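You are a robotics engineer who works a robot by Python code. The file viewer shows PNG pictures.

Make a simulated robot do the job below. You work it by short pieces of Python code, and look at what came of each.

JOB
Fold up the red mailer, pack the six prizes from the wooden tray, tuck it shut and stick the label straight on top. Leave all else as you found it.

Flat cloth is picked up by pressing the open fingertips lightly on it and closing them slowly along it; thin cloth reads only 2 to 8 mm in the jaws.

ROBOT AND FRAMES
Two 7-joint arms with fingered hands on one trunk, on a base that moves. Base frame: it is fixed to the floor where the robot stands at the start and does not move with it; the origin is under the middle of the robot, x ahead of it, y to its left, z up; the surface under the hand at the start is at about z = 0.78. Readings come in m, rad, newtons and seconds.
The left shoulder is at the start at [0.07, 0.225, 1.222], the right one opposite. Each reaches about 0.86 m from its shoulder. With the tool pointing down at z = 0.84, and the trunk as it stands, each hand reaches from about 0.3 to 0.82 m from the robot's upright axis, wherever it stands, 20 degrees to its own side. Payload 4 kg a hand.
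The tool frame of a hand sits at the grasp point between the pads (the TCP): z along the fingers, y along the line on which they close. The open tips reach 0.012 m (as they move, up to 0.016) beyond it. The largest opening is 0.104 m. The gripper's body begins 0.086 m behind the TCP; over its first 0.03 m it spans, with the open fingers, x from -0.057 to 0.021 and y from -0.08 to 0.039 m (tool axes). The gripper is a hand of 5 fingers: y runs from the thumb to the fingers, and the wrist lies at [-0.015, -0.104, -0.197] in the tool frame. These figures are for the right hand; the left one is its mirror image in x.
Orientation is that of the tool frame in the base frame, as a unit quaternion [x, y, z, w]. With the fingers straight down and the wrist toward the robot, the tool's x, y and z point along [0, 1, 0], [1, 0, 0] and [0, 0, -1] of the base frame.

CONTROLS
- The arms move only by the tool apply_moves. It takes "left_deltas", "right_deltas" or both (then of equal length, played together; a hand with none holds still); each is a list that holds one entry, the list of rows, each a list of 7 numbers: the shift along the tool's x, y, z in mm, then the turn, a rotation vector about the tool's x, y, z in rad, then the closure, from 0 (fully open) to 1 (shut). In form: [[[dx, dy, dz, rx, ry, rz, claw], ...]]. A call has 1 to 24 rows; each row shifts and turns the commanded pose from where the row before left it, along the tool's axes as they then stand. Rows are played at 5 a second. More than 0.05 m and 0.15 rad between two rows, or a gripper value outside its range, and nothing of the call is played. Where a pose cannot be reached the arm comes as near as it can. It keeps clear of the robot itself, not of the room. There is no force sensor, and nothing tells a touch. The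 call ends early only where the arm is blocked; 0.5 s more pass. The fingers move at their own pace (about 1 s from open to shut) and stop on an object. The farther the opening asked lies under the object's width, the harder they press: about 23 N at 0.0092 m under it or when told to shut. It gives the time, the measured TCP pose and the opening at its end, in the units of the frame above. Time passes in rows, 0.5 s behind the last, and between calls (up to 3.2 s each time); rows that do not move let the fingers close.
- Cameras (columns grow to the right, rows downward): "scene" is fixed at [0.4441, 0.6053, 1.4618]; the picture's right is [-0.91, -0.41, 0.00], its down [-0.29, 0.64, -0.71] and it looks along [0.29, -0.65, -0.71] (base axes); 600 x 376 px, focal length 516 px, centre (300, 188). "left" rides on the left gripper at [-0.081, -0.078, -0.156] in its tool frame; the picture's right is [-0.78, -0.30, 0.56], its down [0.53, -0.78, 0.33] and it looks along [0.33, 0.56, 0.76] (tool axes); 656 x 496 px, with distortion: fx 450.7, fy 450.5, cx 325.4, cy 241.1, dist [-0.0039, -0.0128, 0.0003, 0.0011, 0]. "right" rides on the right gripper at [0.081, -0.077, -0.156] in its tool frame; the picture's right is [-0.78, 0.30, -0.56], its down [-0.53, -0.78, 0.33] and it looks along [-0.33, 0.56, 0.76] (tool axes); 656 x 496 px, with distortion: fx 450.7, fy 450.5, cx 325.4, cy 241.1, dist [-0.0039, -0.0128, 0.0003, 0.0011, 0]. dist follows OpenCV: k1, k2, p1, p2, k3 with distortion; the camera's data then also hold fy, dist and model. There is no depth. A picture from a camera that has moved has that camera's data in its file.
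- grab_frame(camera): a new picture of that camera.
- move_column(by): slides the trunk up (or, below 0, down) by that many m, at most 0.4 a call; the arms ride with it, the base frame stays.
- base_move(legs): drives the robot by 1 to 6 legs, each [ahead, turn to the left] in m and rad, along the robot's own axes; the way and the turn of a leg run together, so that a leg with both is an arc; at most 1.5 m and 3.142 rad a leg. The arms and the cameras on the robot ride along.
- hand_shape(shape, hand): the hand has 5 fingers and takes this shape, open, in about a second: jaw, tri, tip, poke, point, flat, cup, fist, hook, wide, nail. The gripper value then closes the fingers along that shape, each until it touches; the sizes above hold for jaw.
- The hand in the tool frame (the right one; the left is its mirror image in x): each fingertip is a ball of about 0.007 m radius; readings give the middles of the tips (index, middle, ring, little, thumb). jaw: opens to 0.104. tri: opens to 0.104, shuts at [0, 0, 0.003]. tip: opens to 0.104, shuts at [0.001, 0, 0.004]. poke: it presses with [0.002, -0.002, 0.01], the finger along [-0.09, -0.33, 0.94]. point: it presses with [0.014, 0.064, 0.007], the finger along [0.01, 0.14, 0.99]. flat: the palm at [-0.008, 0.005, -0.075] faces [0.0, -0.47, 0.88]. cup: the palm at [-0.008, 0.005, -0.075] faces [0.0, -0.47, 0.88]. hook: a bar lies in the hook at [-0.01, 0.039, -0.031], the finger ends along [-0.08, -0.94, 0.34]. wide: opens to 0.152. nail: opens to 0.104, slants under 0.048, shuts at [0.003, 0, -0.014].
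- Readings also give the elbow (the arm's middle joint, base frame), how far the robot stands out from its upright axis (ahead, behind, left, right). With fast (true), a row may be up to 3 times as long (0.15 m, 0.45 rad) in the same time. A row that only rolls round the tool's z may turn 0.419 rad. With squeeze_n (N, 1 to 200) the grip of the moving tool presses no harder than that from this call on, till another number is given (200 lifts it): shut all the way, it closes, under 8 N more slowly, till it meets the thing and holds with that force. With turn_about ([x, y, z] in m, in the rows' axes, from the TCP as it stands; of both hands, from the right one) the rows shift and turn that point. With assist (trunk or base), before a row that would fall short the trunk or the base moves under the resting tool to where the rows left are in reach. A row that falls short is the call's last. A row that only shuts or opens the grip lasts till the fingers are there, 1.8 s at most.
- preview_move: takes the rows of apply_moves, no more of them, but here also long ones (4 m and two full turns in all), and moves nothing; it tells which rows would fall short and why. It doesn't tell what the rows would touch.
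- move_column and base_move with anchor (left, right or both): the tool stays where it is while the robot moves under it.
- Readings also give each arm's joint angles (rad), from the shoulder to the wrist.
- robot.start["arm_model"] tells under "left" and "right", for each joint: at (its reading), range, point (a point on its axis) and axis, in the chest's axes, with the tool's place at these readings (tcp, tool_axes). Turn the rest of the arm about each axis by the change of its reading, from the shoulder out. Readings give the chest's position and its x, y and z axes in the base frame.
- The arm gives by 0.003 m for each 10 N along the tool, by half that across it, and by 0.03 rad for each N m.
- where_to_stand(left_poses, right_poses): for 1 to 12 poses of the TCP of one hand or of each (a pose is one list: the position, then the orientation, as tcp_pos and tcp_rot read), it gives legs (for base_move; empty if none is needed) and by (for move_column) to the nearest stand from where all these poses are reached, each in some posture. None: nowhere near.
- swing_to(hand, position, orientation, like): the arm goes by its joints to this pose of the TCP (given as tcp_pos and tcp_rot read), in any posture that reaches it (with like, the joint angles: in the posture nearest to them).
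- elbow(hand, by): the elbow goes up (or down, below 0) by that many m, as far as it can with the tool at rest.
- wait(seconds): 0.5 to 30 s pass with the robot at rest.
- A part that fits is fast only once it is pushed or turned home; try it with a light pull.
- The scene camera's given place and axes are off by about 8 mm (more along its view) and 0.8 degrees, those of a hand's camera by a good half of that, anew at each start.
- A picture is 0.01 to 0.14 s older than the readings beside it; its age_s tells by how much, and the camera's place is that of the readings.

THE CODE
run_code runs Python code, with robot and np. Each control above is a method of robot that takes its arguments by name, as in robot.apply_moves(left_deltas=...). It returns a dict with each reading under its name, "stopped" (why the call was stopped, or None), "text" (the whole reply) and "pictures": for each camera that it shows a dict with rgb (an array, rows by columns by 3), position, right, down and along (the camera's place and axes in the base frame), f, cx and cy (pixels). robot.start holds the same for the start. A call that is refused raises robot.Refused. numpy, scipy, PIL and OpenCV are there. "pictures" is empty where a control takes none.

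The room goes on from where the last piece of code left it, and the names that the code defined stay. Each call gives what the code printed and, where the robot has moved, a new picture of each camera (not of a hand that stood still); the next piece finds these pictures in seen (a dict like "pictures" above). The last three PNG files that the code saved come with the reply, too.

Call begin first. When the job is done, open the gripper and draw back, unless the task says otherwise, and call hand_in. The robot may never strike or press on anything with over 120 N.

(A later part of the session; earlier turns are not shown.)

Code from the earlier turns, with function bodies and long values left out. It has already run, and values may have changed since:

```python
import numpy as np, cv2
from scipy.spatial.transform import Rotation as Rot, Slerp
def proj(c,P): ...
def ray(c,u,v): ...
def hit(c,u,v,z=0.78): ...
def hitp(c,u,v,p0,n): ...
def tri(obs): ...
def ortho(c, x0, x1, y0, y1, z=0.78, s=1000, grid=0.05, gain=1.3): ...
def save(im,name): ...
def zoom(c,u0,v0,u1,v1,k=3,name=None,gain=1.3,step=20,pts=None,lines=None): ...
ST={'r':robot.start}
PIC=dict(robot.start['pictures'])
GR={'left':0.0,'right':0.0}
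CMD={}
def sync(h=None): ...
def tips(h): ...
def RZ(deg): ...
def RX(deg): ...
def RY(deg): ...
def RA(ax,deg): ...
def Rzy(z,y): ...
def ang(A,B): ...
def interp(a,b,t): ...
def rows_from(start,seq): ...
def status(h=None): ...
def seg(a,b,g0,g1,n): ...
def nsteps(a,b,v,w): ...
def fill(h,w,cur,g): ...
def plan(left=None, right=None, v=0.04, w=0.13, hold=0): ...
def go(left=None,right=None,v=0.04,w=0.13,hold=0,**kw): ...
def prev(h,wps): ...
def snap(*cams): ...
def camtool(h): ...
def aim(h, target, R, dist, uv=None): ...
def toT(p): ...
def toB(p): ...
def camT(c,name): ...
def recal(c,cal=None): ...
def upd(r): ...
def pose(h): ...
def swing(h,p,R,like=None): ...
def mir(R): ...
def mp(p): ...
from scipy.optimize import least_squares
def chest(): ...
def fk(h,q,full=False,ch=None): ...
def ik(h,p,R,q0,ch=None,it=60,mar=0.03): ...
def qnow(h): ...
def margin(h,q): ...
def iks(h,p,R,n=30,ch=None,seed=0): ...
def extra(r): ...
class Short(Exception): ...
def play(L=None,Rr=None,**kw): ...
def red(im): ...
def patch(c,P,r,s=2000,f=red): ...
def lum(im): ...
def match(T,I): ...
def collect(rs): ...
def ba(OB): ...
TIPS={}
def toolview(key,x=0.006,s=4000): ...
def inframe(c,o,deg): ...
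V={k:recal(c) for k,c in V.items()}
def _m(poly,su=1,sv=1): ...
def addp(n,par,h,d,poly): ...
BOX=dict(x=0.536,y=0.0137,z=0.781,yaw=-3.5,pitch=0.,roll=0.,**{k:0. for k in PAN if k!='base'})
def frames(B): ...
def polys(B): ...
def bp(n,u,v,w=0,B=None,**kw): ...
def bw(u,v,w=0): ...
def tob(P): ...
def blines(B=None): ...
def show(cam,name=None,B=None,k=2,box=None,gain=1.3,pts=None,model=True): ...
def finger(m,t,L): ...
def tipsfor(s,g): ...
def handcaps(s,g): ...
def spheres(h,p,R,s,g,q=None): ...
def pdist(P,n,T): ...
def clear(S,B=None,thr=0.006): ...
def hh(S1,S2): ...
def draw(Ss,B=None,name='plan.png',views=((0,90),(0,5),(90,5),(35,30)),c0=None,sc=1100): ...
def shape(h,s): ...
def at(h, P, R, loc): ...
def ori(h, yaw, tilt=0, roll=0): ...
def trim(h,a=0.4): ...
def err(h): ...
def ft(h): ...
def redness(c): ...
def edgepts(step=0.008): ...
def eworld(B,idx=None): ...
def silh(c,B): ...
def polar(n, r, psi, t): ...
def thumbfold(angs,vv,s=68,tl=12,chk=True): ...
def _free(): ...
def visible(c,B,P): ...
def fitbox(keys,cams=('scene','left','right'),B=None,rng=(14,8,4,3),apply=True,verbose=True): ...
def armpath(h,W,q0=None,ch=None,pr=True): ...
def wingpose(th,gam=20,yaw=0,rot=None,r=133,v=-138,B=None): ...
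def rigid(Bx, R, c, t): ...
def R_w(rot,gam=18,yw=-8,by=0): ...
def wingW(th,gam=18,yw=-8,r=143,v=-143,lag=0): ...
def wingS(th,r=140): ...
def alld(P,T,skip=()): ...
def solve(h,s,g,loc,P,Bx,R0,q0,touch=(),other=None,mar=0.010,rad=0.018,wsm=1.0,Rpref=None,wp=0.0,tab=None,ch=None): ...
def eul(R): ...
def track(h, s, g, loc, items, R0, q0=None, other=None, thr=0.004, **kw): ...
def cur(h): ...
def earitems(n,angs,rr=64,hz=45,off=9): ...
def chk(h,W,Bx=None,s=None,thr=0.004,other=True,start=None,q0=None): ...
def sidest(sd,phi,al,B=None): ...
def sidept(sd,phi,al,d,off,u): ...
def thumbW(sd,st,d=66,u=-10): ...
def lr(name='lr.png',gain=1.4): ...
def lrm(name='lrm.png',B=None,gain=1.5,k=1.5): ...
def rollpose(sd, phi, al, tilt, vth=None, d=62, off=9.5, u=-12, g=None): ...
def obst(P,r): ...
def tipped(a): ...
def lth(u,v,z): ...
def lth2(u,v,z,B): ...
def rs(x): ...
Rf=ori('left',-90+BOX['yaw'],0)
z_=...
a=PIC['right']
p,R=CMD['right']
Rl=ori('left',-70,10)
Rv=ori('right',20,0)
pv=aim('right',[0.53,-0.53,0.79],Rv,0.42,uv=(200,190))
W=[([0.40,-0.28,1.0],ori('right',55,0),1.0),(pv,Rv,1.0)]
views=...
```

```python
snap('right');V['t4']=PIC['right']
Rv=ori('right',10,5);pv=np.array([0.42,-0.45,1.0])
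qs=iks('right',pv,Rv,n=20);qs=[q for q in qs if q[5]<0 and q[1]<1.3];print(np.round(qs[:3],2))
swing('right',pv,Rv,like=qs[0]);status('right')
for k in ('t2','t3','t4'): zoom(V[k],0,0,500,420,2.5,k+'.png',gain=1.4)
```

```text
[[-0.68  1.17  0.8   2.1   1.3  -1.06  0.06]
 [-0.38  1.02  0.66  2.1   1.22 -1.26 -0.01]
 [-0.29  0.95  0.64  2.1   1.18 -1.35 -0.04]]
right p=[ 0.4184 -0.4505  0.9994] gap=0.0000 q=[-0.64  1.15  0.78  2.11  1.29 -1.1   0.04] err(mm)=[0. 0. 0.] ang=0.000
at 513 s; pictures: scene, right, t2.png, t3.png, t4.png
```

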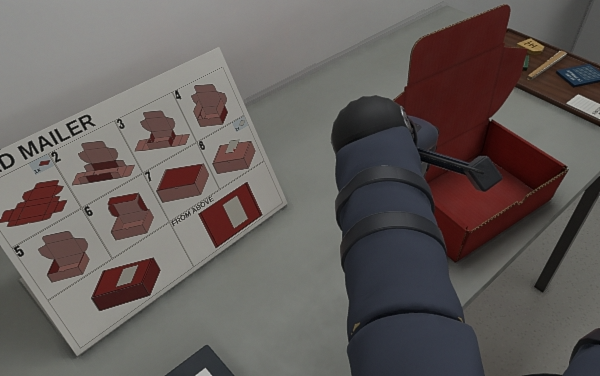

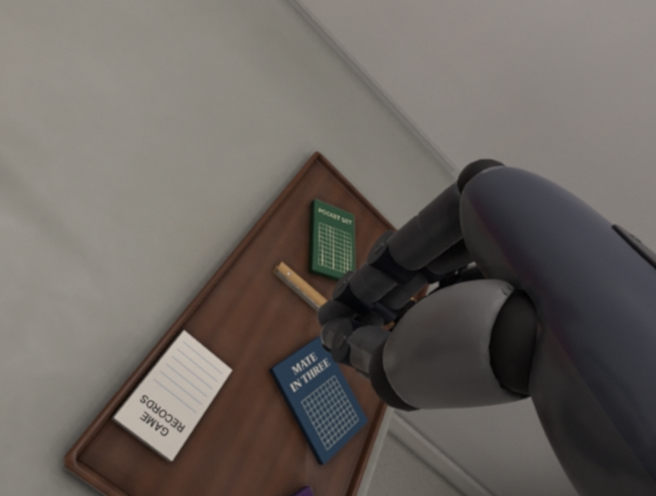

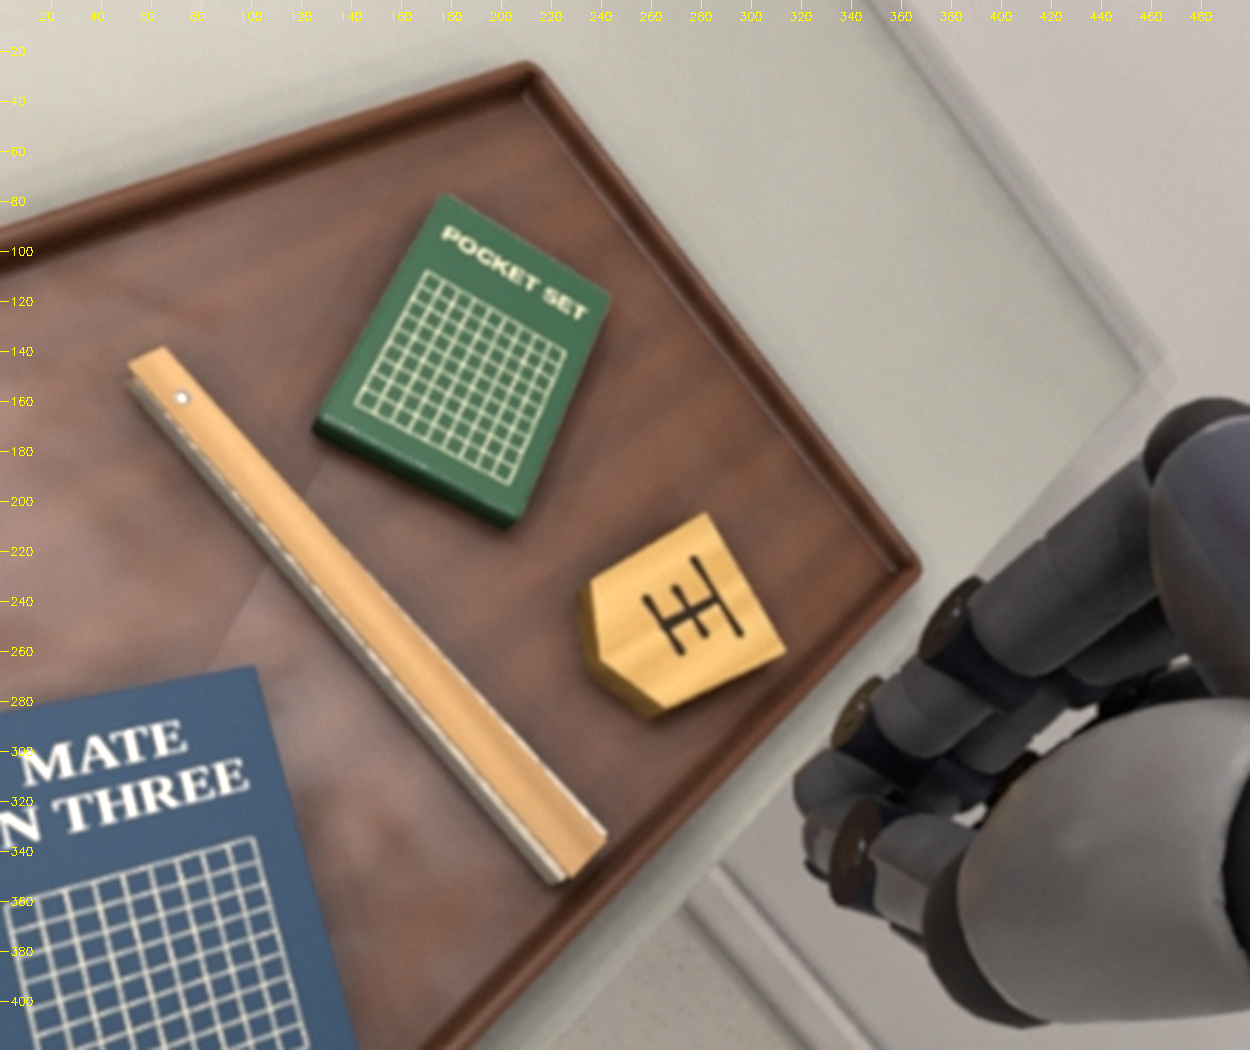

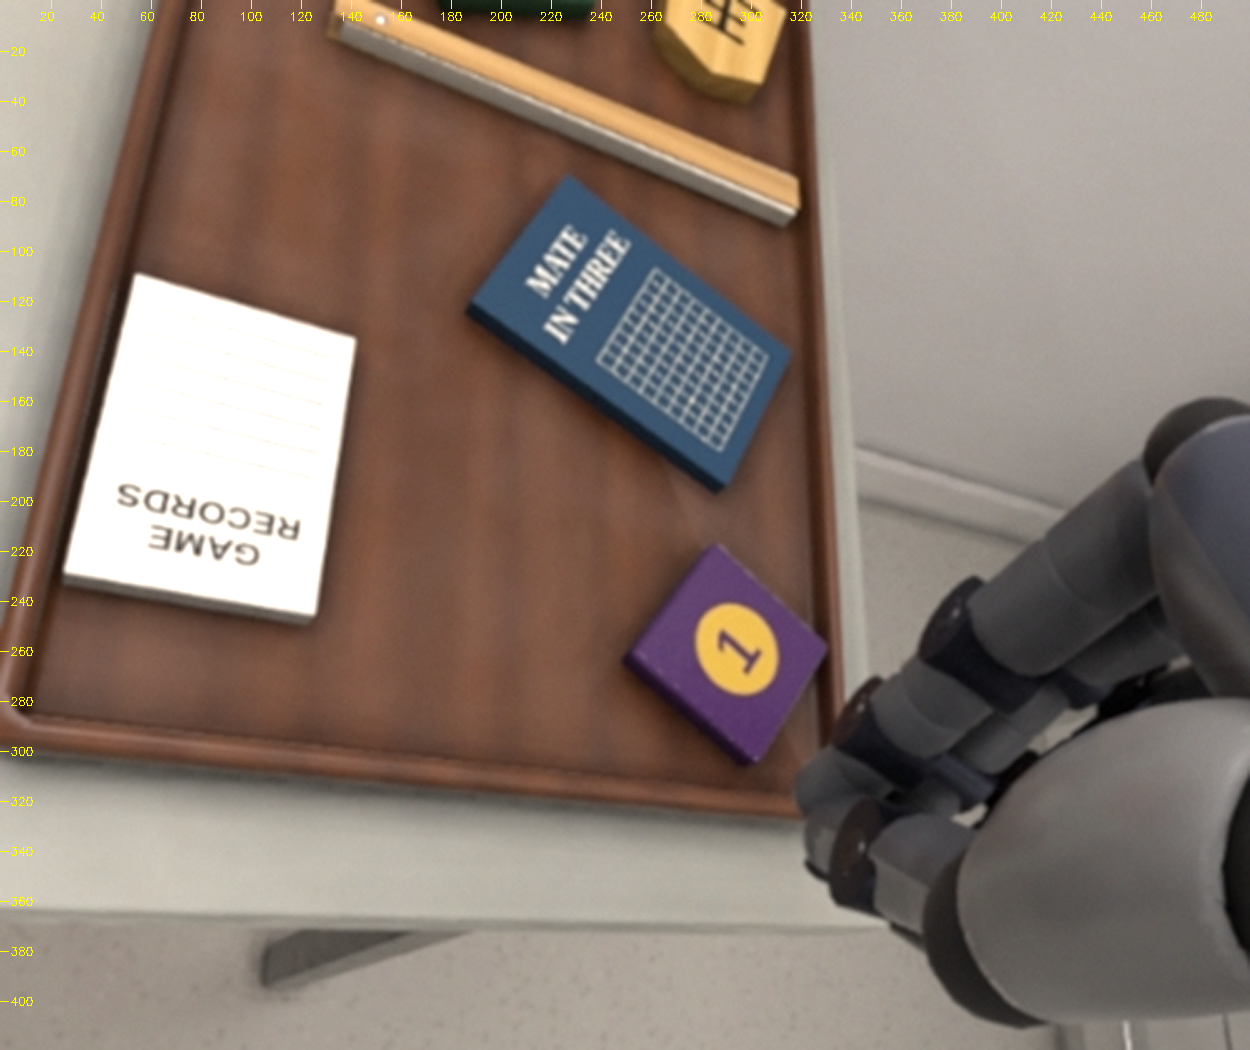

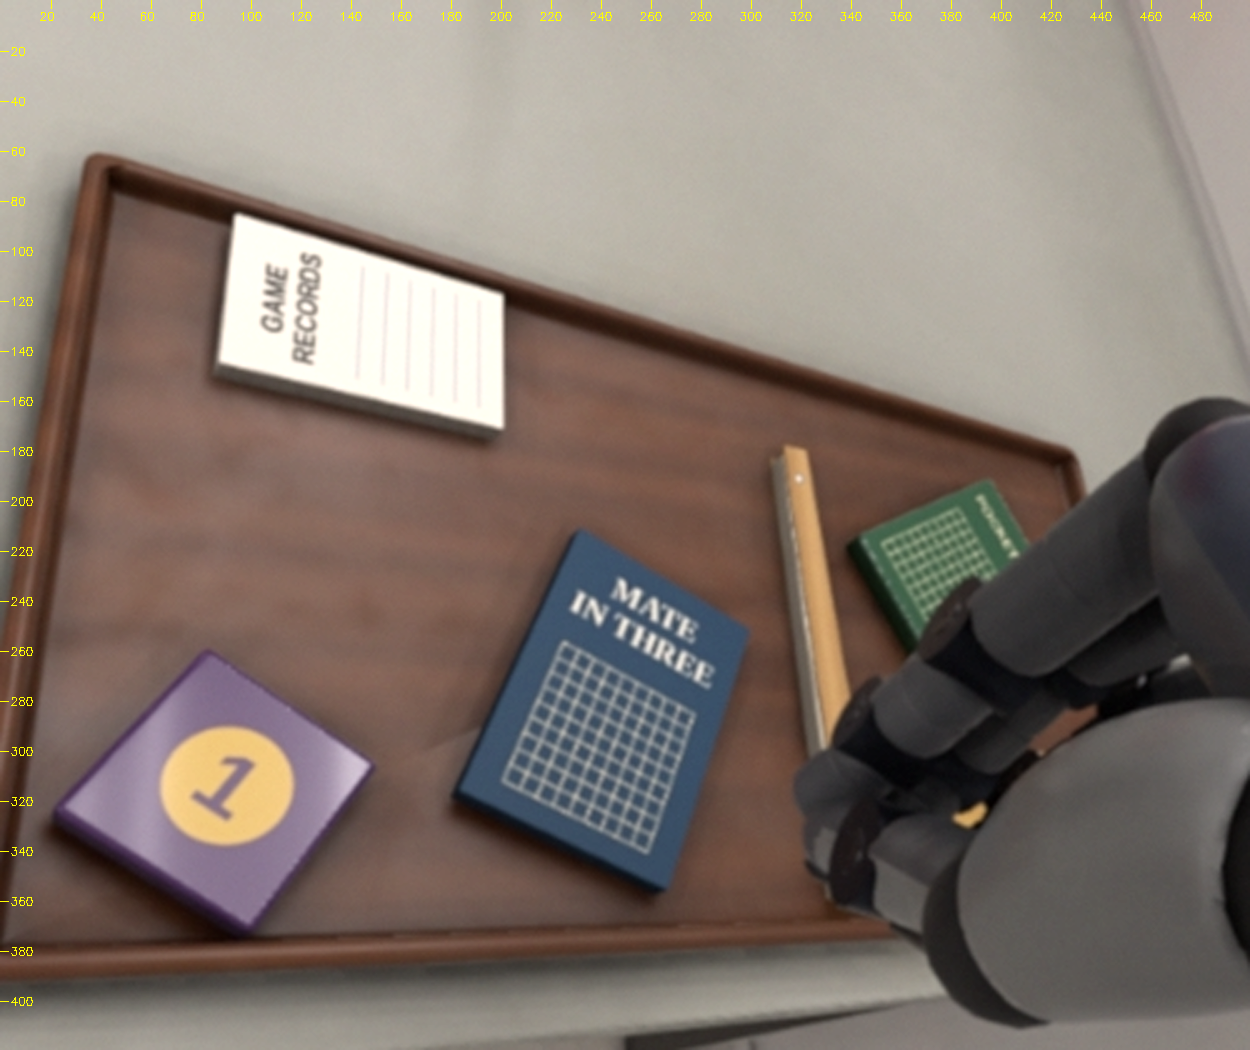

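```python
V['t5']=PIC['right'];V['b_r']=recal(V['b_r'])
def opatch(c,x,y,z,hx,hy,s=2000):
    im=ortho(c,x-hx,x+hx,y-hy,y+hy,z,s,grid=0,gain=1).astype(np.float32).mean(2);return im
def zfit(x,y,hx,hy,vs,zs=np.arange(0.776,0.815,0.0005)):
    out=[]
    import itertools
    for a,b in itertools.combinations(vs,2):
        best=(-1,0)
        for z in zs:
            # keep the patch on the same thing in view a
            P=hit(V[a],*proj(V[a],[x,y,0.795])[0],z)
            A=opatch(V[a],P[0],P[1],z,hx,hy);Bp=opatch(V[b],P[0],P[1],z,hx+0.0025,hy+0.0025)
            r=cv2.matchTemplate(Bp,A,cv2.TM_CCOEFF_NORMED);_,mx,_,loc=cv2.minMaxLoc(r)
            off=np.hypot(loc[0]-5,loc[1]-5);sc=mx-0.01*off
            if sc>best[0]: best=(sc,z,off/2)
        out.append((a,b,round(best[1],4),round(float(best[0]),2),round(best[2],1)))
    return out
for n,x,y,hx,hy,vs in [('green',0.652,-0.5,0.035,0.03,['t1','t2','b_r','t5']),('shogi',0.655,-0.598,0.02,0.018,['t1','t2','b_r']),('book',0.50,-0.555,0.025,0.035,['t1','t3','t4','b_r']),('pad',0.405,-0.452,0.02,0.022,['t3','t4','b_r','t5']),('medal',0.395,-0.597,0.018,0.018,['t1','t3','t4','b_r']),('fan',0.578,-0.478,0.004,0.012,['t1','t2','t4','b_r'])]:
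    print(n,zfit(x,y,hx,hy,vs))
# tray corners
print('rim top BL',tri([(V['t2'],211,27),(V['t5'],318,155),(V['t1'],281,33)]))
print('floor BL',tri([(V['t2'],211,37),(V['b_r'],213,28)]))
print('pad bottom corner',tri([(V['t3'],125,250),(V['t4'],85,151)]),'top',tri([(V['t3'],126,245),(V['t4'],87,144)]))
```

```text
green [('t1', 't2', np.float64(0.7985), 0.89, np.float64(0.7)), ('t1', 'b_r', np.float64(0.796), 0.9, np.float64(0.0)), ('t1', 't5', np.float64(0.7955), 0.53, np.float64(0.5)), ('t2', 'b_r', np.float64(0.7985), 0.89, np.float64(0.5)), ('t2', 't5', np.float64(0.795), 0.52, np.float64(0.5)), ('b_r', 't5', np.float64(0.796), 0.53, np.float64(0.5))]
shogi [('t1', 't2', np.float64(0.798), 0.97, np.float64(0.0)), ('t1', 'b_r', np.float64(0.7975), 0.99, np.float64(0.0)), ('t2', 'b_r', np.float64(0.798), 0.98, np.float64(0.0))]
book [('t1', 't3', np.float64(0.792), 0.94, np.float64(1.5)), ('t1', 't4', np.float64(0.7925), 0.95, np.float64(0.5)), ('t1', 'b_r', np.float64(0.793), 0.96, np.float64(0.0)), ('t3', 't4', np.float64(0.791), 0.94, np.float64(1.1)), ('t3', 'b_r', np.float64(0.7905), 0.96, np.float64(0.0)), ('t4', 'b_r', np.float64(0.7925), 0.97, np.float64(0.5))]
pad [('t3', 't4', np.float64(0.791), 0.92, np.float64(0.7)), ('t3', 'b_r', np.float64(0.7895), 0.35, np.float64(0.5)), ('t3', 't5', np.float64(0.791), 0.92, np.float64(0.7)), ('t4', 'b_r', np.float64(0.792), 0.22, np.float64(0.7)), ('t4', 't5', np.float64(0.776), 1.0, np.float64(0.0)), ('b_r', 't5', np.float64(0.8), 0.4, np.float64(3.5))]
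medal [('t1', 't3', np.float64(0.794), 0.87, np.float64(1.6)), ('t1', 't4', np.float64(0.7915), 0.79, np.float64(1.1)), ('t1', 'b_r', np.float64(0.7945), 0.89, np.float64(0.5)), ('t3', 't4', np.float64(0.7945), 0.89, np.float64(0.5)), ('t3', 'b_r', np.float64(0.792), 0.98, np.float64(0.5)), ('t4', 'b_r', np.float64(0.7935), 0.91, np.float64(0.7))]
fan [('t1', 't2', np.float64(0.7965), 0.85, np.float64(0.5)), ('t1', 't4', np.float64(0.7945), 0.98, np.float64(0.5)), ('t1', 'b_r', np.float64(0.7955), 0.93, np.float64(0.0)), ('t2', 't4', np.float64(0.7945), 0.9, np.float64(0.7)), ('t2', 'b_r', np.float64(0.7965), 0.94, np.float64(0.5)), ('t4', 'b_r', np.float64(0.7945), 0.94, np.float64(0.0))]
rim top BL (array([ 0.5101, -0.5279,  0.9639]), [array([-145.4,   96.3]), array([ 93.3, -51.8]), array([ 9.1, 45.2])])
floor BL (array([ 0.7432, -0.43  ,  0.7856]), [array([0.3, 0. ]), array([-0.3,  0.1])])
pad bottom corner (array([ 0.3837, -0.4798,  0.7844]), [array([-0.1, -0.9]), array([-0.9,  0.1])]) top (array([ 0.384 , -0.4788,  0.7919]), [array([-0. , -0.4]), array([-0.3,  0. ])])
at 513 s; pictures: none, as the robot has not moved
```

```python
OBJ={'green':(0.657,-0.5,0.7975,'t2'),'shogi':(0.65,-0.598,0.798,'t2'),'book':(0.497,-0.567,0.792,'t4'),'pad':(0.425,-0.452,0.7915,'t4'),'medal':(0.395,-0.597,0.7935,'t4')}
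ims=[ortho(V[v],x-0.065,x+0.065,y-0.065,y+0.065,z,4500,grid=0.02,gain=1.35) for x,y,z,v in OBJ.values()]
ims.append(ortho(V['t3'],0.425-0.065,0.425+0.065,-0.452-0.065,-0.452+0.065,0.7915,4500,grid=0.02,gain=1.1))
ims=[cv2.resize(i,(585,585)) for i in ims]
save(np.vstack([np.hstack(ims[:3]),np.hstack(ims[3:])]),'objs.png')
save(ortho(V['t2'],0.54,0.62,-0.65,-0.44,0.7955,5000,grid=0.02),'fan.png')
print('rim',tri([(V['t2'],211,27),(V['t1'],281,33),(V['b_r'],213,20)]),tri([(V['t3'],3,289),(V['t4'],39,65)]))
```

```text
rim (array([ 0.7464, -0.4255,  0.7904]), [array([1.7, 0.8]), array([ 0. , -0.6]), array([-1.3,  0.5])]) (array([ 0.3503, -0.4219,  0.7905]), [array([-0.1, -0.7]), array([-0.6,  0. ])])
at 513 s; pictures: objs.png, fan.png
```

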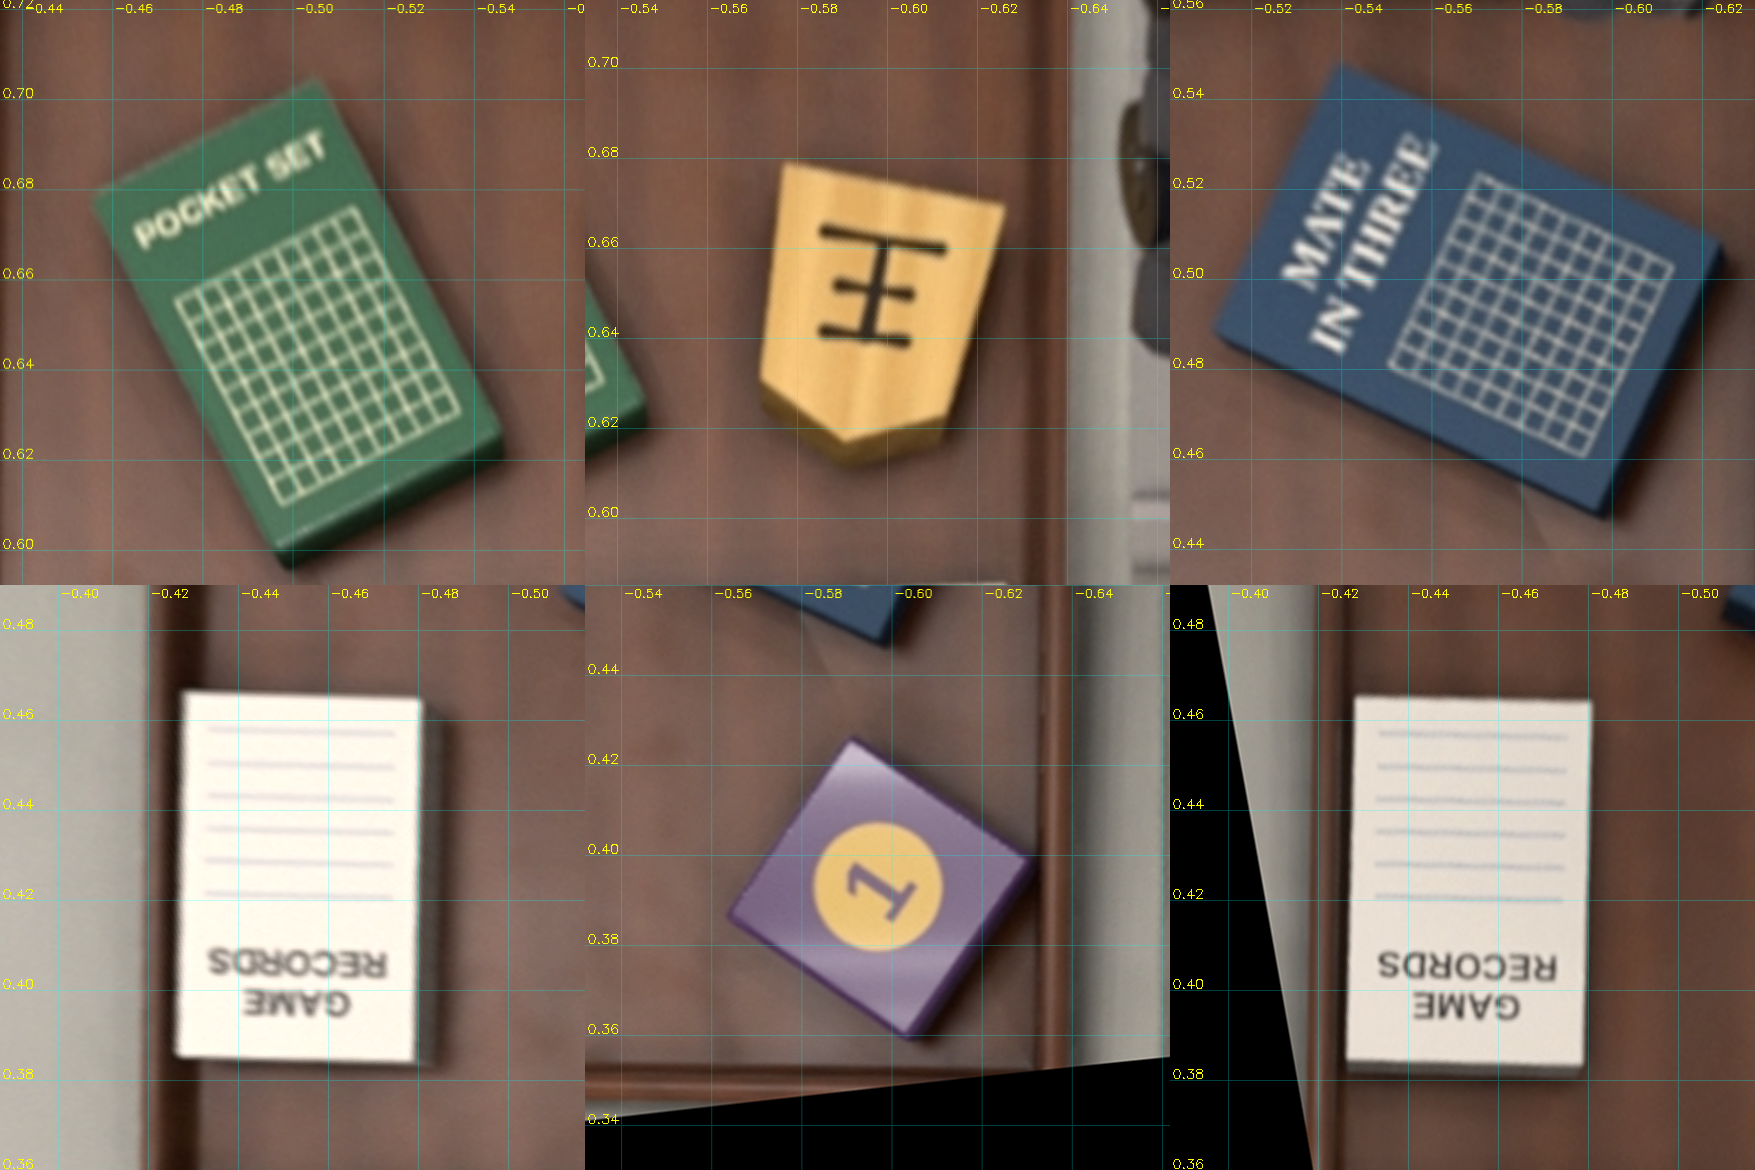

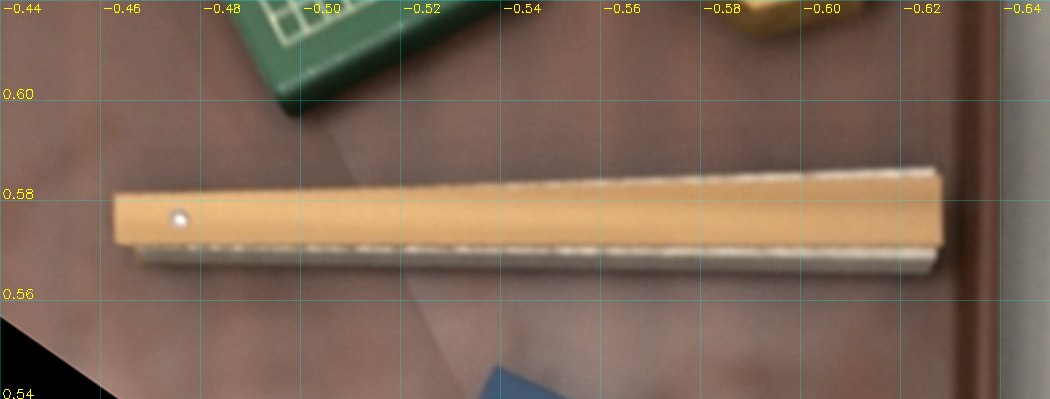

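```python
r=robot.grab_frame(camera='right');print([l for l in ST['last']['text'].split('\n') if l.startswith(('trunk','robot x','stands','chest p'))])
IT={'green':dict(c=(0.6518,-0.5009),h=27.7,L=88.5,W=57,top=0.7975),   # h: heading of the L side
    'shogi':dict(c=(0.6488,-0.597),h=-11,L=58,W=46,top=0.798),
    'book':dict(c=(0.4982,-0.5685),h=64.9,L=94,W=65.5,top=0.792),
    'pad':dict(c=(0.4252,-0.4535),h=-1.3,L=80.5,W=53,top=0.7915),
    'medal':dict(c=(0.3925,-0.5978),h=-34.8,L=49.5,W=49,top=0.7935),
    'fan':dict(c=(0.577,-0.5455),h=90.6,L=165,W=14,top=0.7955)}
print(fk('right',qnow('right'),True)[2][1],chest()[0])
cand=[('green',-62.3),('green',27.7),('green',117.7),('shogi',-11),('shogi',-101),('shogi',79),('book',-25.1),('pad',-1.3),('medal',-34.8),('fan',0.6)]
cp,cR=chest()
for n,hd in cand:
    row=[]
    for dz in (0,-0.1,-0.2):
        qs=iks('right',np.r_[IT[n]['c'],0.795],ori('right',hd,1),n=12,ch=(cp+[0,0,dz],cR))
        qs=[q for q in qs if q[5]<0]
        row.append('-' if not qs else 'm%.2f el%.2f'%(margin('right',qs[0]),qs[0][3]))
    print(n,hd,row)
```

```text
['trunk travel left (down, up): [-0.717, 0.223]', 'robot x, y, heading: [0.0393, 0.0782, -0.426]', 'stands out: [0.534, 0.27, 0.617, 0.809]', 'chest position: [0.0336, 0.0785, 1.222]']
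[ 0.0687 -0.2262  1.2218] [ 0.0006 -0.0008  1.2217]
green -62.3 ['m0.83 el0.86', 'm0.67 el1.10', 'm0.56 el1.19']
green 27.7 ['m0.09 el0.13', 'm0.68 el0.72', 'm0.81 el0.85']
green 117.7 ['-', '-', '-']
shogi -11 ['m0.25 el0.28', 'm0.71 el0.75', 'm0.84 el0.87']
shogi -101 ['-', '-', '-']
shogi 79 ['-', '-', '-']
book -25.1 ['m1.06 el1.45', 'm0.88 el1.63', 'm0.80 el1.71']
pad -1.3 ['m0.66 el1.86', 'm0.47 el2.04', 'm0.39 el2.13']
medal -34.8 ['m0.83 el1.68', 'm0.65 el1.86', 'm0.57 el1.94']
fan 0.6 ['m1.03 el1.07', 'm1.24 el1.27', 'm1.06 el1.36']
at 513 s; pictures: none, as the robot has not moved
```

```python
upd(robot.move_column(by=-0.05));sync('left');sync('right');status()
shape('right','tri')
for g in (0,0.15,0.3,0.45,0.6,0.8):
    go(right=[(None,None,g)],hold=3);TIPS['tri',g]=ft('right')/1000;print(g,round(ST['r']['right_finger_gap']*1000,1),np.round(ft('right')).astype(int).tolist())
TIPS['tri',1.0]=TIPS['tri',0.8]+np.array([[0,-1,0]]*2+[[0,0,0]]*2+[[0,1,0]])*0.0104
```

```text
left p=[0.42   0.2197 0.9496] gap=0.0361 q=[ 1.06  1.39 -1.18  2.14  1.92 -0.83 -0.69] err(mm)=[0. 0. 0.] ang=0.000
right p=[ 0.4199 -0.4498  0.9509] gap=0.0000 q=[-0.62  1.14  0.77  2.11  1.29 -1.09  0.04] err(mm)=[0. 0. 0.] ang=0.000
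0 97.2 [[9, 58, 3], [-8, 59, 4], [-25, -7, -55], [-36, -9, -61], [0, -60, 1]]
0.15 88.9 [[9, 51, 4], [-8, 51, 4], [-25, -7, -55], [-36, -9, -61], [0, -52, 3]]
0.3 74.5 [[8, 43, 4], [-8, 43, 4], [-25, -7, -55], [-37, -8, -62], [0, -44, 3]]
0.45 56.9 [[8, 37, 4], [-9, 35, 4], [-25, -7, -55], [-37, -8, -62], [0, -37, 2]]
0.6 40.9 [[8, 27, 4], [-9, 28, 4], [-25, -7, -55], [-37, -8, -62], [0, -28, 4]]
0.8 22.3 [[8, 18, 4], [-9, 18, 4], [-25, -7, -55], [-36, -8, -61], [0, -18, 3]]
at 524 s; pictures: scene, right, left
```

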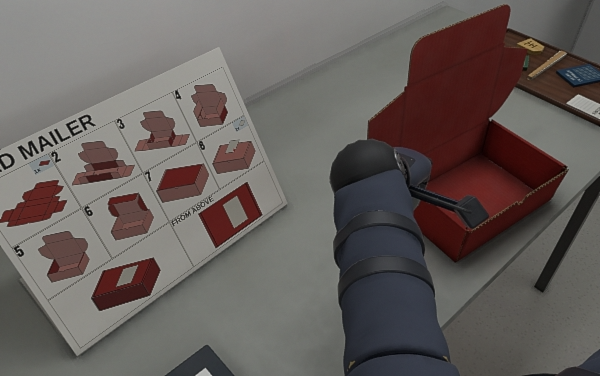

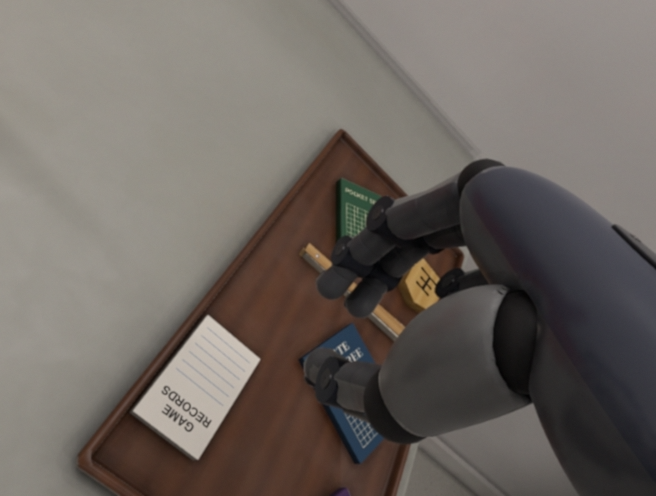

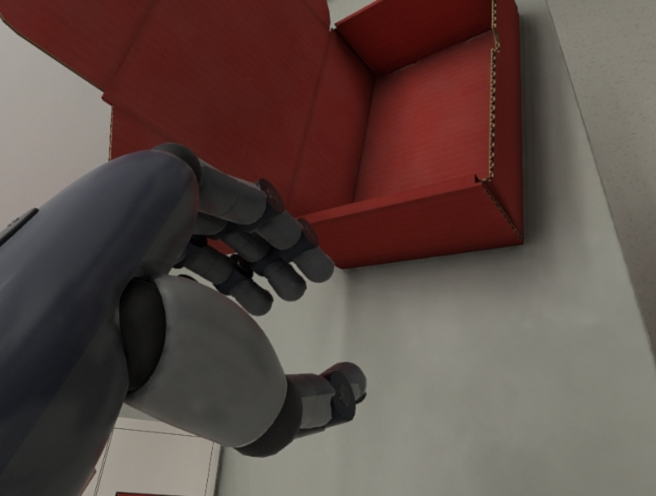

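```python
ZF=0.7845
def gfor(w): return float(np.clip(1-w/104.,0,1))
def rect(it,z=None):
    c=np.array(it['c']);a=np.radians(it['h']);e=np.array([np.cos(a),np.sin(a)]);f=np.array([-e[1],e[0]])
    P=[c+(s*e*it['L']+t*f*it['W'])/2000 for s,t in((1,1),(1,-1),(-1,-1),(-1,1),(1,1))];return np.array([np.r_[p,z or it['top']] for p in P])
def above(n,hd,w,z=0.83,via=None,off=(0,0),extra=12):
    R=ori('right',hd,0.8);p=np.r_[np.array(IT[n]['c'])+off,z];g=gfor(w+extra)
    W=(via or [])+[(p+[0,0,0.06],R,g),(p,R,g)]
    t=prev('right',W+[(np.r_[p[:2],0.794],R,g)]);print(t[:90].replace('\n',' '))
    bad=chk('right',W)
    if bad or not t.startswith('every'): return
    go(right=W,v=0.04,hold=1);snap('right');status('right')
    zoom(PIC['right'],120,120,560,496,2.5,'z.png',gain=1.4,lines=[rect(IT[n])])
go(left=[([0.43,0.27,0.97],ori('left',-85,8),0.65)])
above('book',-25.1,65.5)
```

```text
every row is in reach right fingertips at the last pose, as now bent (base frame): [[0.281
chk right margin 0.25 ikerr 0.000 {}
right p=[ 0.4965 -0.5675  0.8289] gap=0.0759 q=[-0.92  1.8   0.29  1.61  0.93 -0.47  1.19] err(mm)=[-1.7  1.  -1.1] ang=0.007
at 527 s; pictures: scene, right, left, z.png
```

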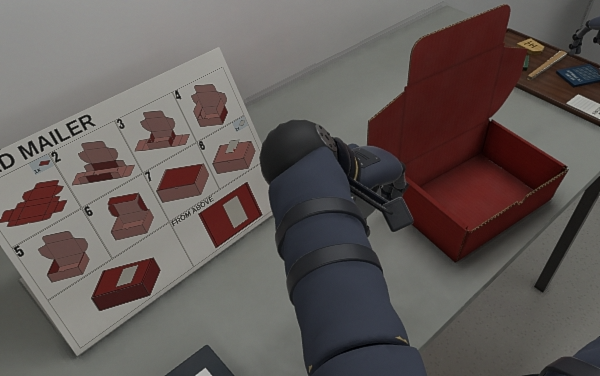

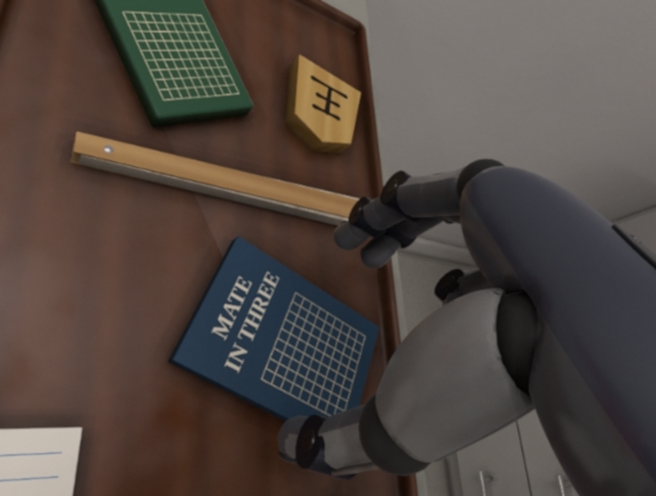

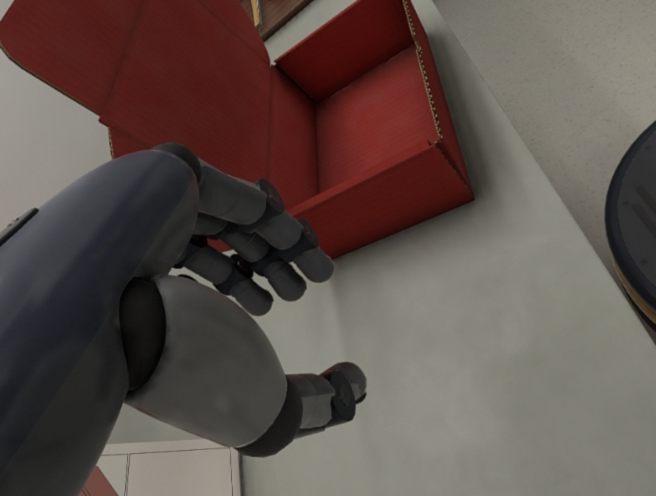

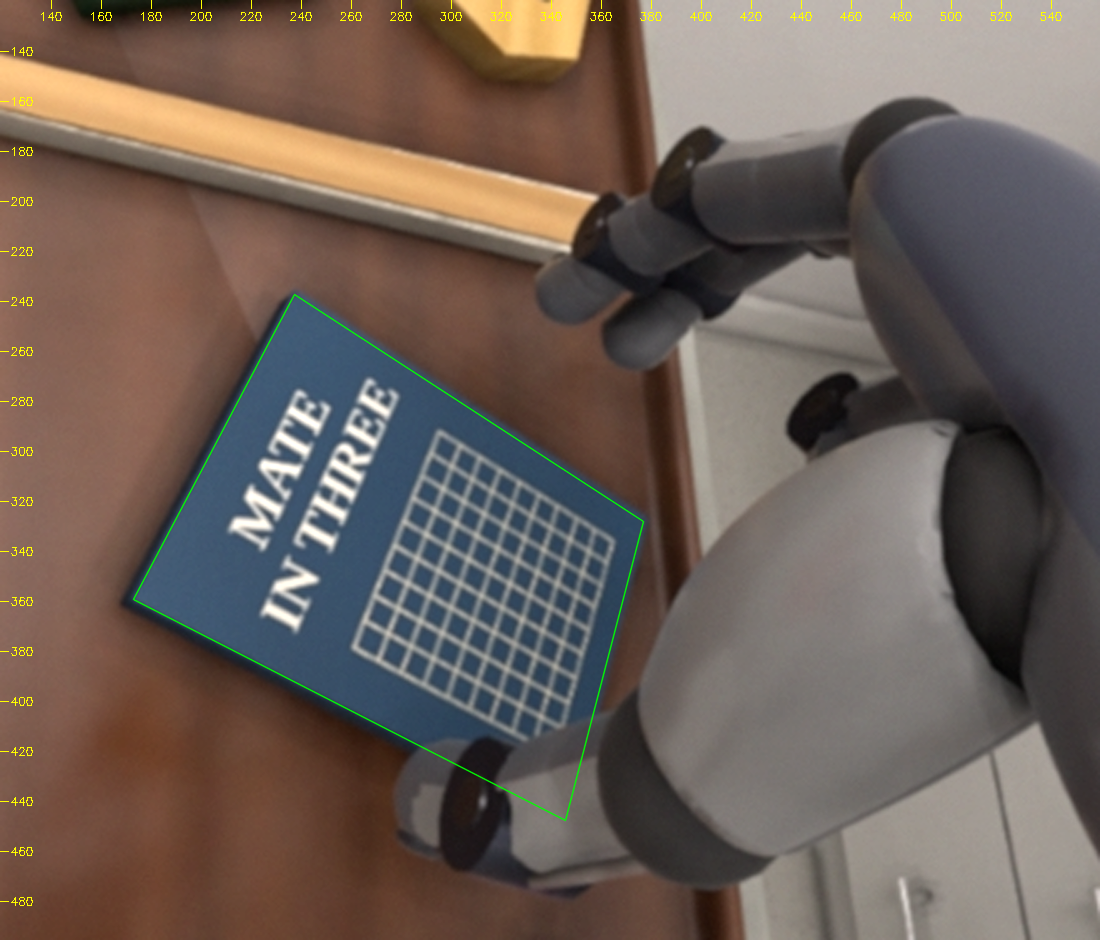

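```python
def grab(n,z=0.7945,sq=8,lift=0.03):
    p,R=CMD['right'];p=p-0.5*(pose('right')[0]-p)*[1,1,0]
    go(right=[(np.r_[p[:2],z+0.008],R)],v=0.012);e0=err('right')
    go(right=[(np.r_[p[:2],z],R)],v=0.004);print('down',e0,err('right'),pose('right')[0])
    go(right=[(None,None,1.0)],hold=3,squeeze_n=sq);print('gap',ST['r']['right_finger_gap'],err('right'),np.round(ft('right')).astype(int).tolist())
    go(right=[(np.r_[p[:2],z+lift],R)],v=0.008,hold=1);print('gap',ST['r']['right_finger_gap'])
    snap('right');zoom(PIC['right'],120,120,560,496,2.5,'z.png',gain=1.4)
grab('book')
```

```text
down [-1.6  0.3 -1.2] [-0.1  0.4  1.9] [ 0.4989 -0.5686  0.7964]
gap 0.0625 [0.2 0.5 2.3] [[9, 36, 4], [-9, 34, 4], [-25, -7, -56], [-36, -8, -61], [1, -43, 3]]
gap 0.06
at 531 s; pictures: scene, right, z.png
```

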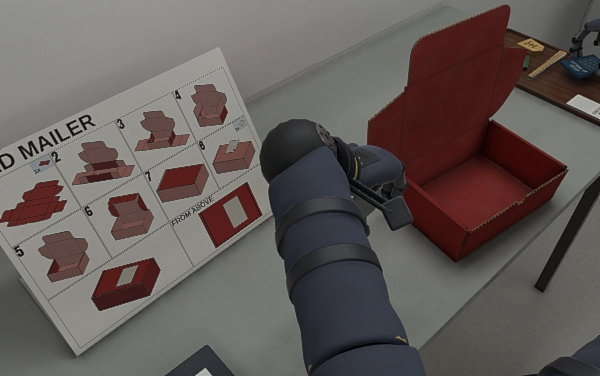

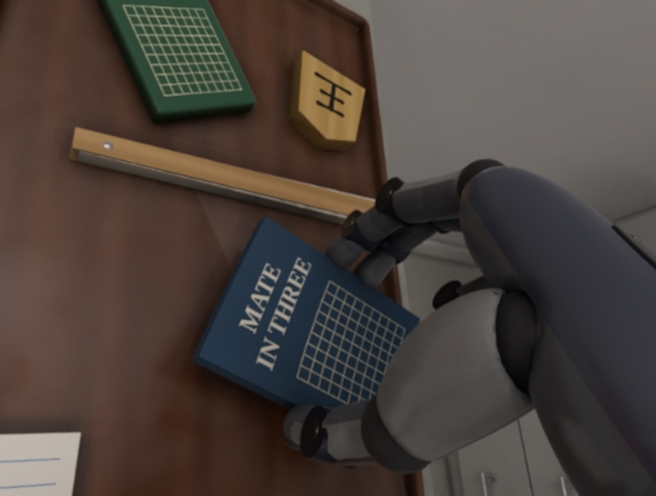

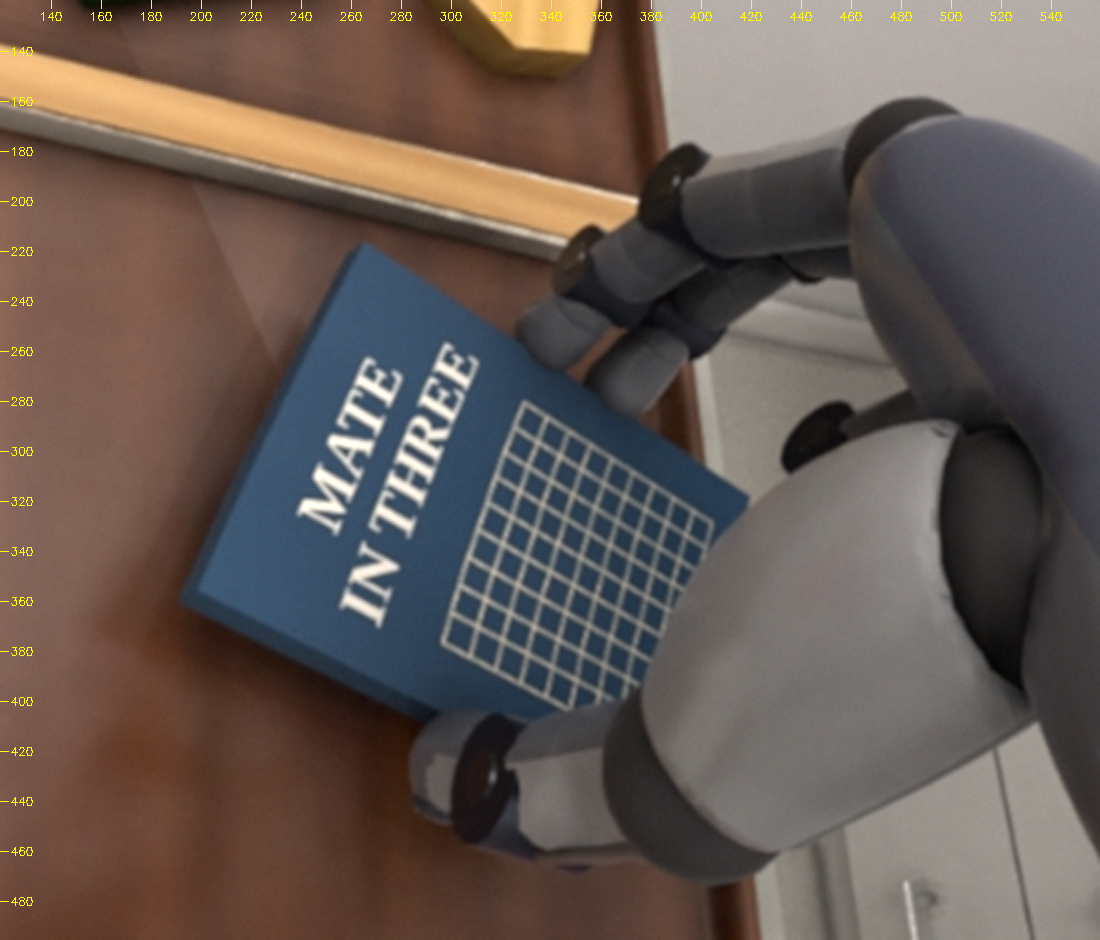

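```python
a=PIC['right'];upd(robot.wait(seconds=2));snap('right');b=PIC['right']
A=a['rgb'][290:400,230:340].astype(np.float32).mean(2);Bq=b['rgb'][290:400,230:340].astype(np.float32).mean(2)
print('shift px',cv2.phaseCorrelate(A,Bq),ST['r']['right_finger_gap'],np.round(ft('right')).astype(int).tolist())
p,R=pose('right')
def rs(x):
    Q=Rot.from_rotvec(x[3:]).as_matrix();P=np.array([[47,32.75,0],[47,-32.75,0],[-47,32.75,0]])@Q.T+x[:3]
    return (proj(a,p+P@R.T/1000)-[[264,216],[199,355],[419,318]]).ravel()
s=least_squares(rs,[0,-3,4,0,0,0.]);print(np.round(s.x[:3],1),np.degrees(s.x[3:]))
def placeW(u,v,z,yw=0,g=None):
    R=ori('right',BOX['yaw']+yw,0.8);P=bw(u,v);P[2]=z
    return [(np.r_[P[:2],0.905]+[-0.012,-0.0,0],R),(np.r_[P[:2],0.86],R),(P+[0,0,0.012],R)]
p,R=CMD['right']
W=[(p+[0,0,0.07],R),([0.41,-0.30,0.91],ori('right',-8,0.8))]+placeW(-10,54,0.795)
keep=GR['right'];GR['right']=0.38;chk('right',W,thr=0.012);GR['right']=keep
print(prev('right',W)[:200])
```

```text
shift px ((-0.2864252165271779, -1.5837222862973732), 1.1769802119996813) 0.0583 [[9, 34, 4], [-8, 34, 4], [-24, -4, -66], [-37, -6, -71], [1, -41, 3]]
[ 1.8 -3.1  2.3] [ 2.731  -0.6159 -0.6586]
chk right margin 0.03 ikerr 0.176 {}
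every row is in reach
right fingertips at the last pose, as now bent (base frame): [[0.483, -0.082, 0.803], [0.474, -0.096, 0.803], [0.432, -0.09, 0.873], [0.424, -0.099, 0.878], [0.415, -0.049, 0.803
at 533 s; pictures: scene
```

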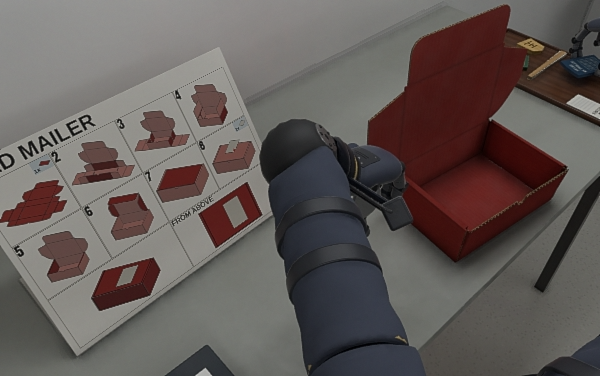

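```python
def drift(a,b,box=(290,400,230,340)):
    f=lambda c:c['rgb'][box[0]:box[1],box[2]:box[3]].astype(np.float32).mean(2)
    return np.round(cv2.phaseCorrelate(f(a),f(b))[0],2)
for i in range(3):
    a=PIC['right'];upd(robot.wait(seconds=2));snap('right');print(drift(a,PIC['right']),ST['r']['right_finger_gap'],np.round(ft('right')[[0,1,4]],1).tolist())
zoom(PIC['right'],160,190,440,480,4,'z.png',gain=1.6);
```

```text
[0.21 0.85] 0.0587 [[9.1, 34.2, 4.3], [-8.0, 34.0, 4.1], [-0.4, -40.4, 3.1]]
[0.16 0.25] 0.0593 [[9.1, 34.2, 4.3], [-8.0, 34.0, 4.1], [0.2, -41.5, 3.6]]
[-0.34  0.31] 0.0595 [[9.1, 34.2, 4.3], [-8.0, 34.0, 4.1], [-0.2, -41.3, 3.3]]
at 539 s; pictures: scene, z.png
```

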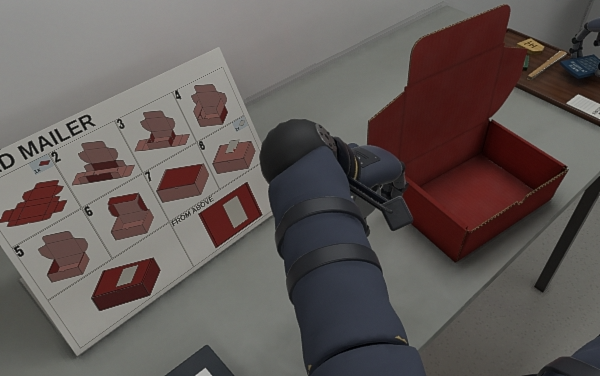

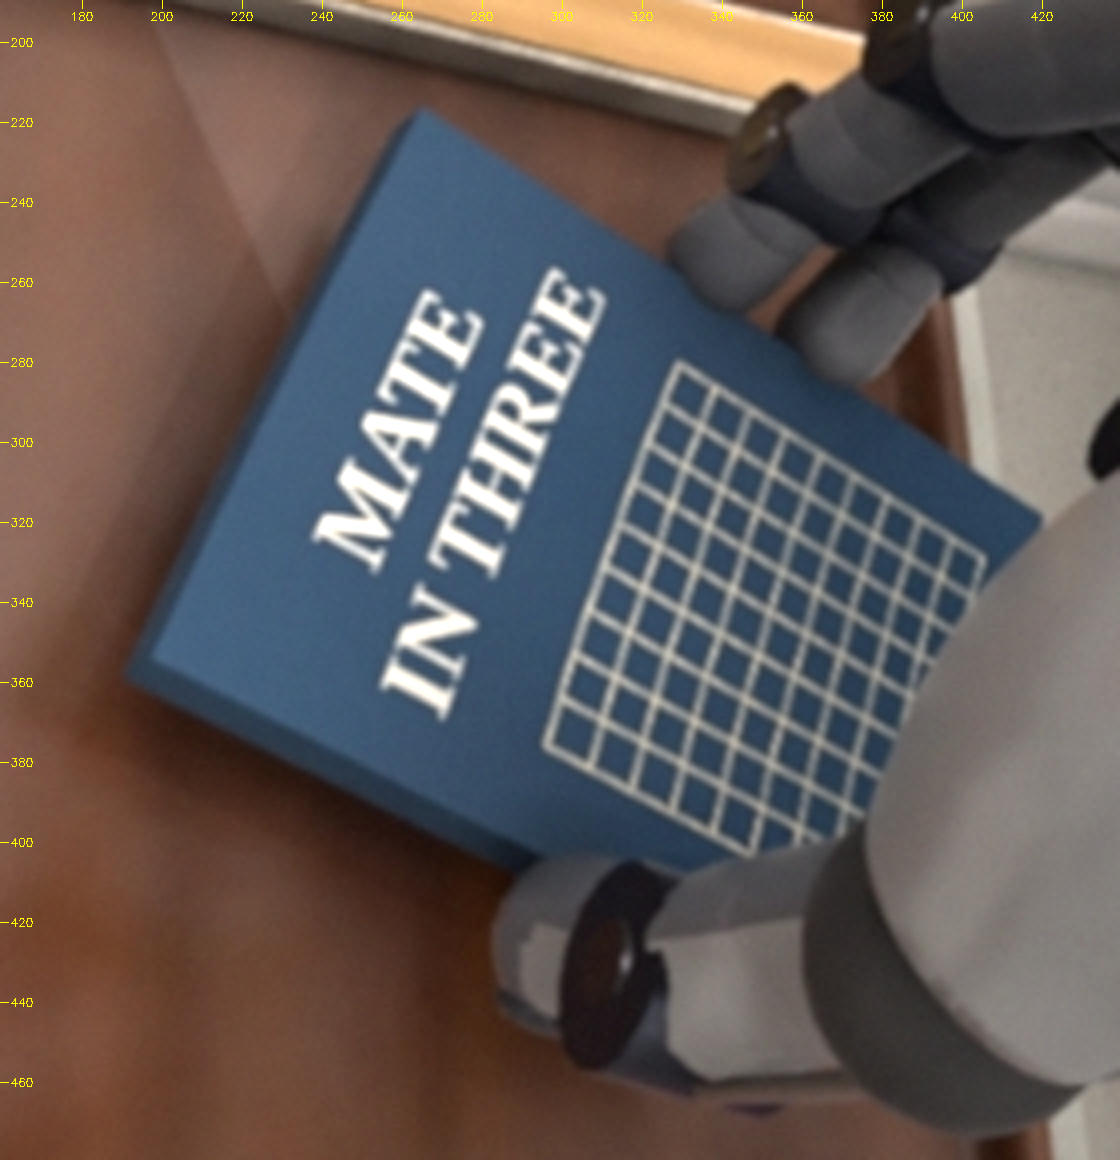

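```python
p,R=CMD['right']
go(right=[(p+[0,0,0.05],R),([0.42,-0.36,0.905],ori('right',-8,0.8))],v=0.025,w=0.08);status('right');print(toT(ST['r']['right_elbow']) if 'right_elbow' in ST['r'] else [k for k in ST['r'] if 'elbow' in k])
W=placeW(-10,57,0.795)
keep=GR['right'];GR['right']=0.38;chk('right',W,thr=0.012);GR['right']=keep
```

```text
right p=[ 0.4196 -0.3603  0.9035] gap=0.0595 q=[-0.3   1.87 -0.13  2.34  0.71 -0.8   1.43] err(mm)=[-0.4 -0.3 -1.5] ang=0.007
[ 0.1161 -0.5426  1.2566]
chk right margin 0.03 ikerr 0.178 {}
at 542 s; pictures: scene, right
```

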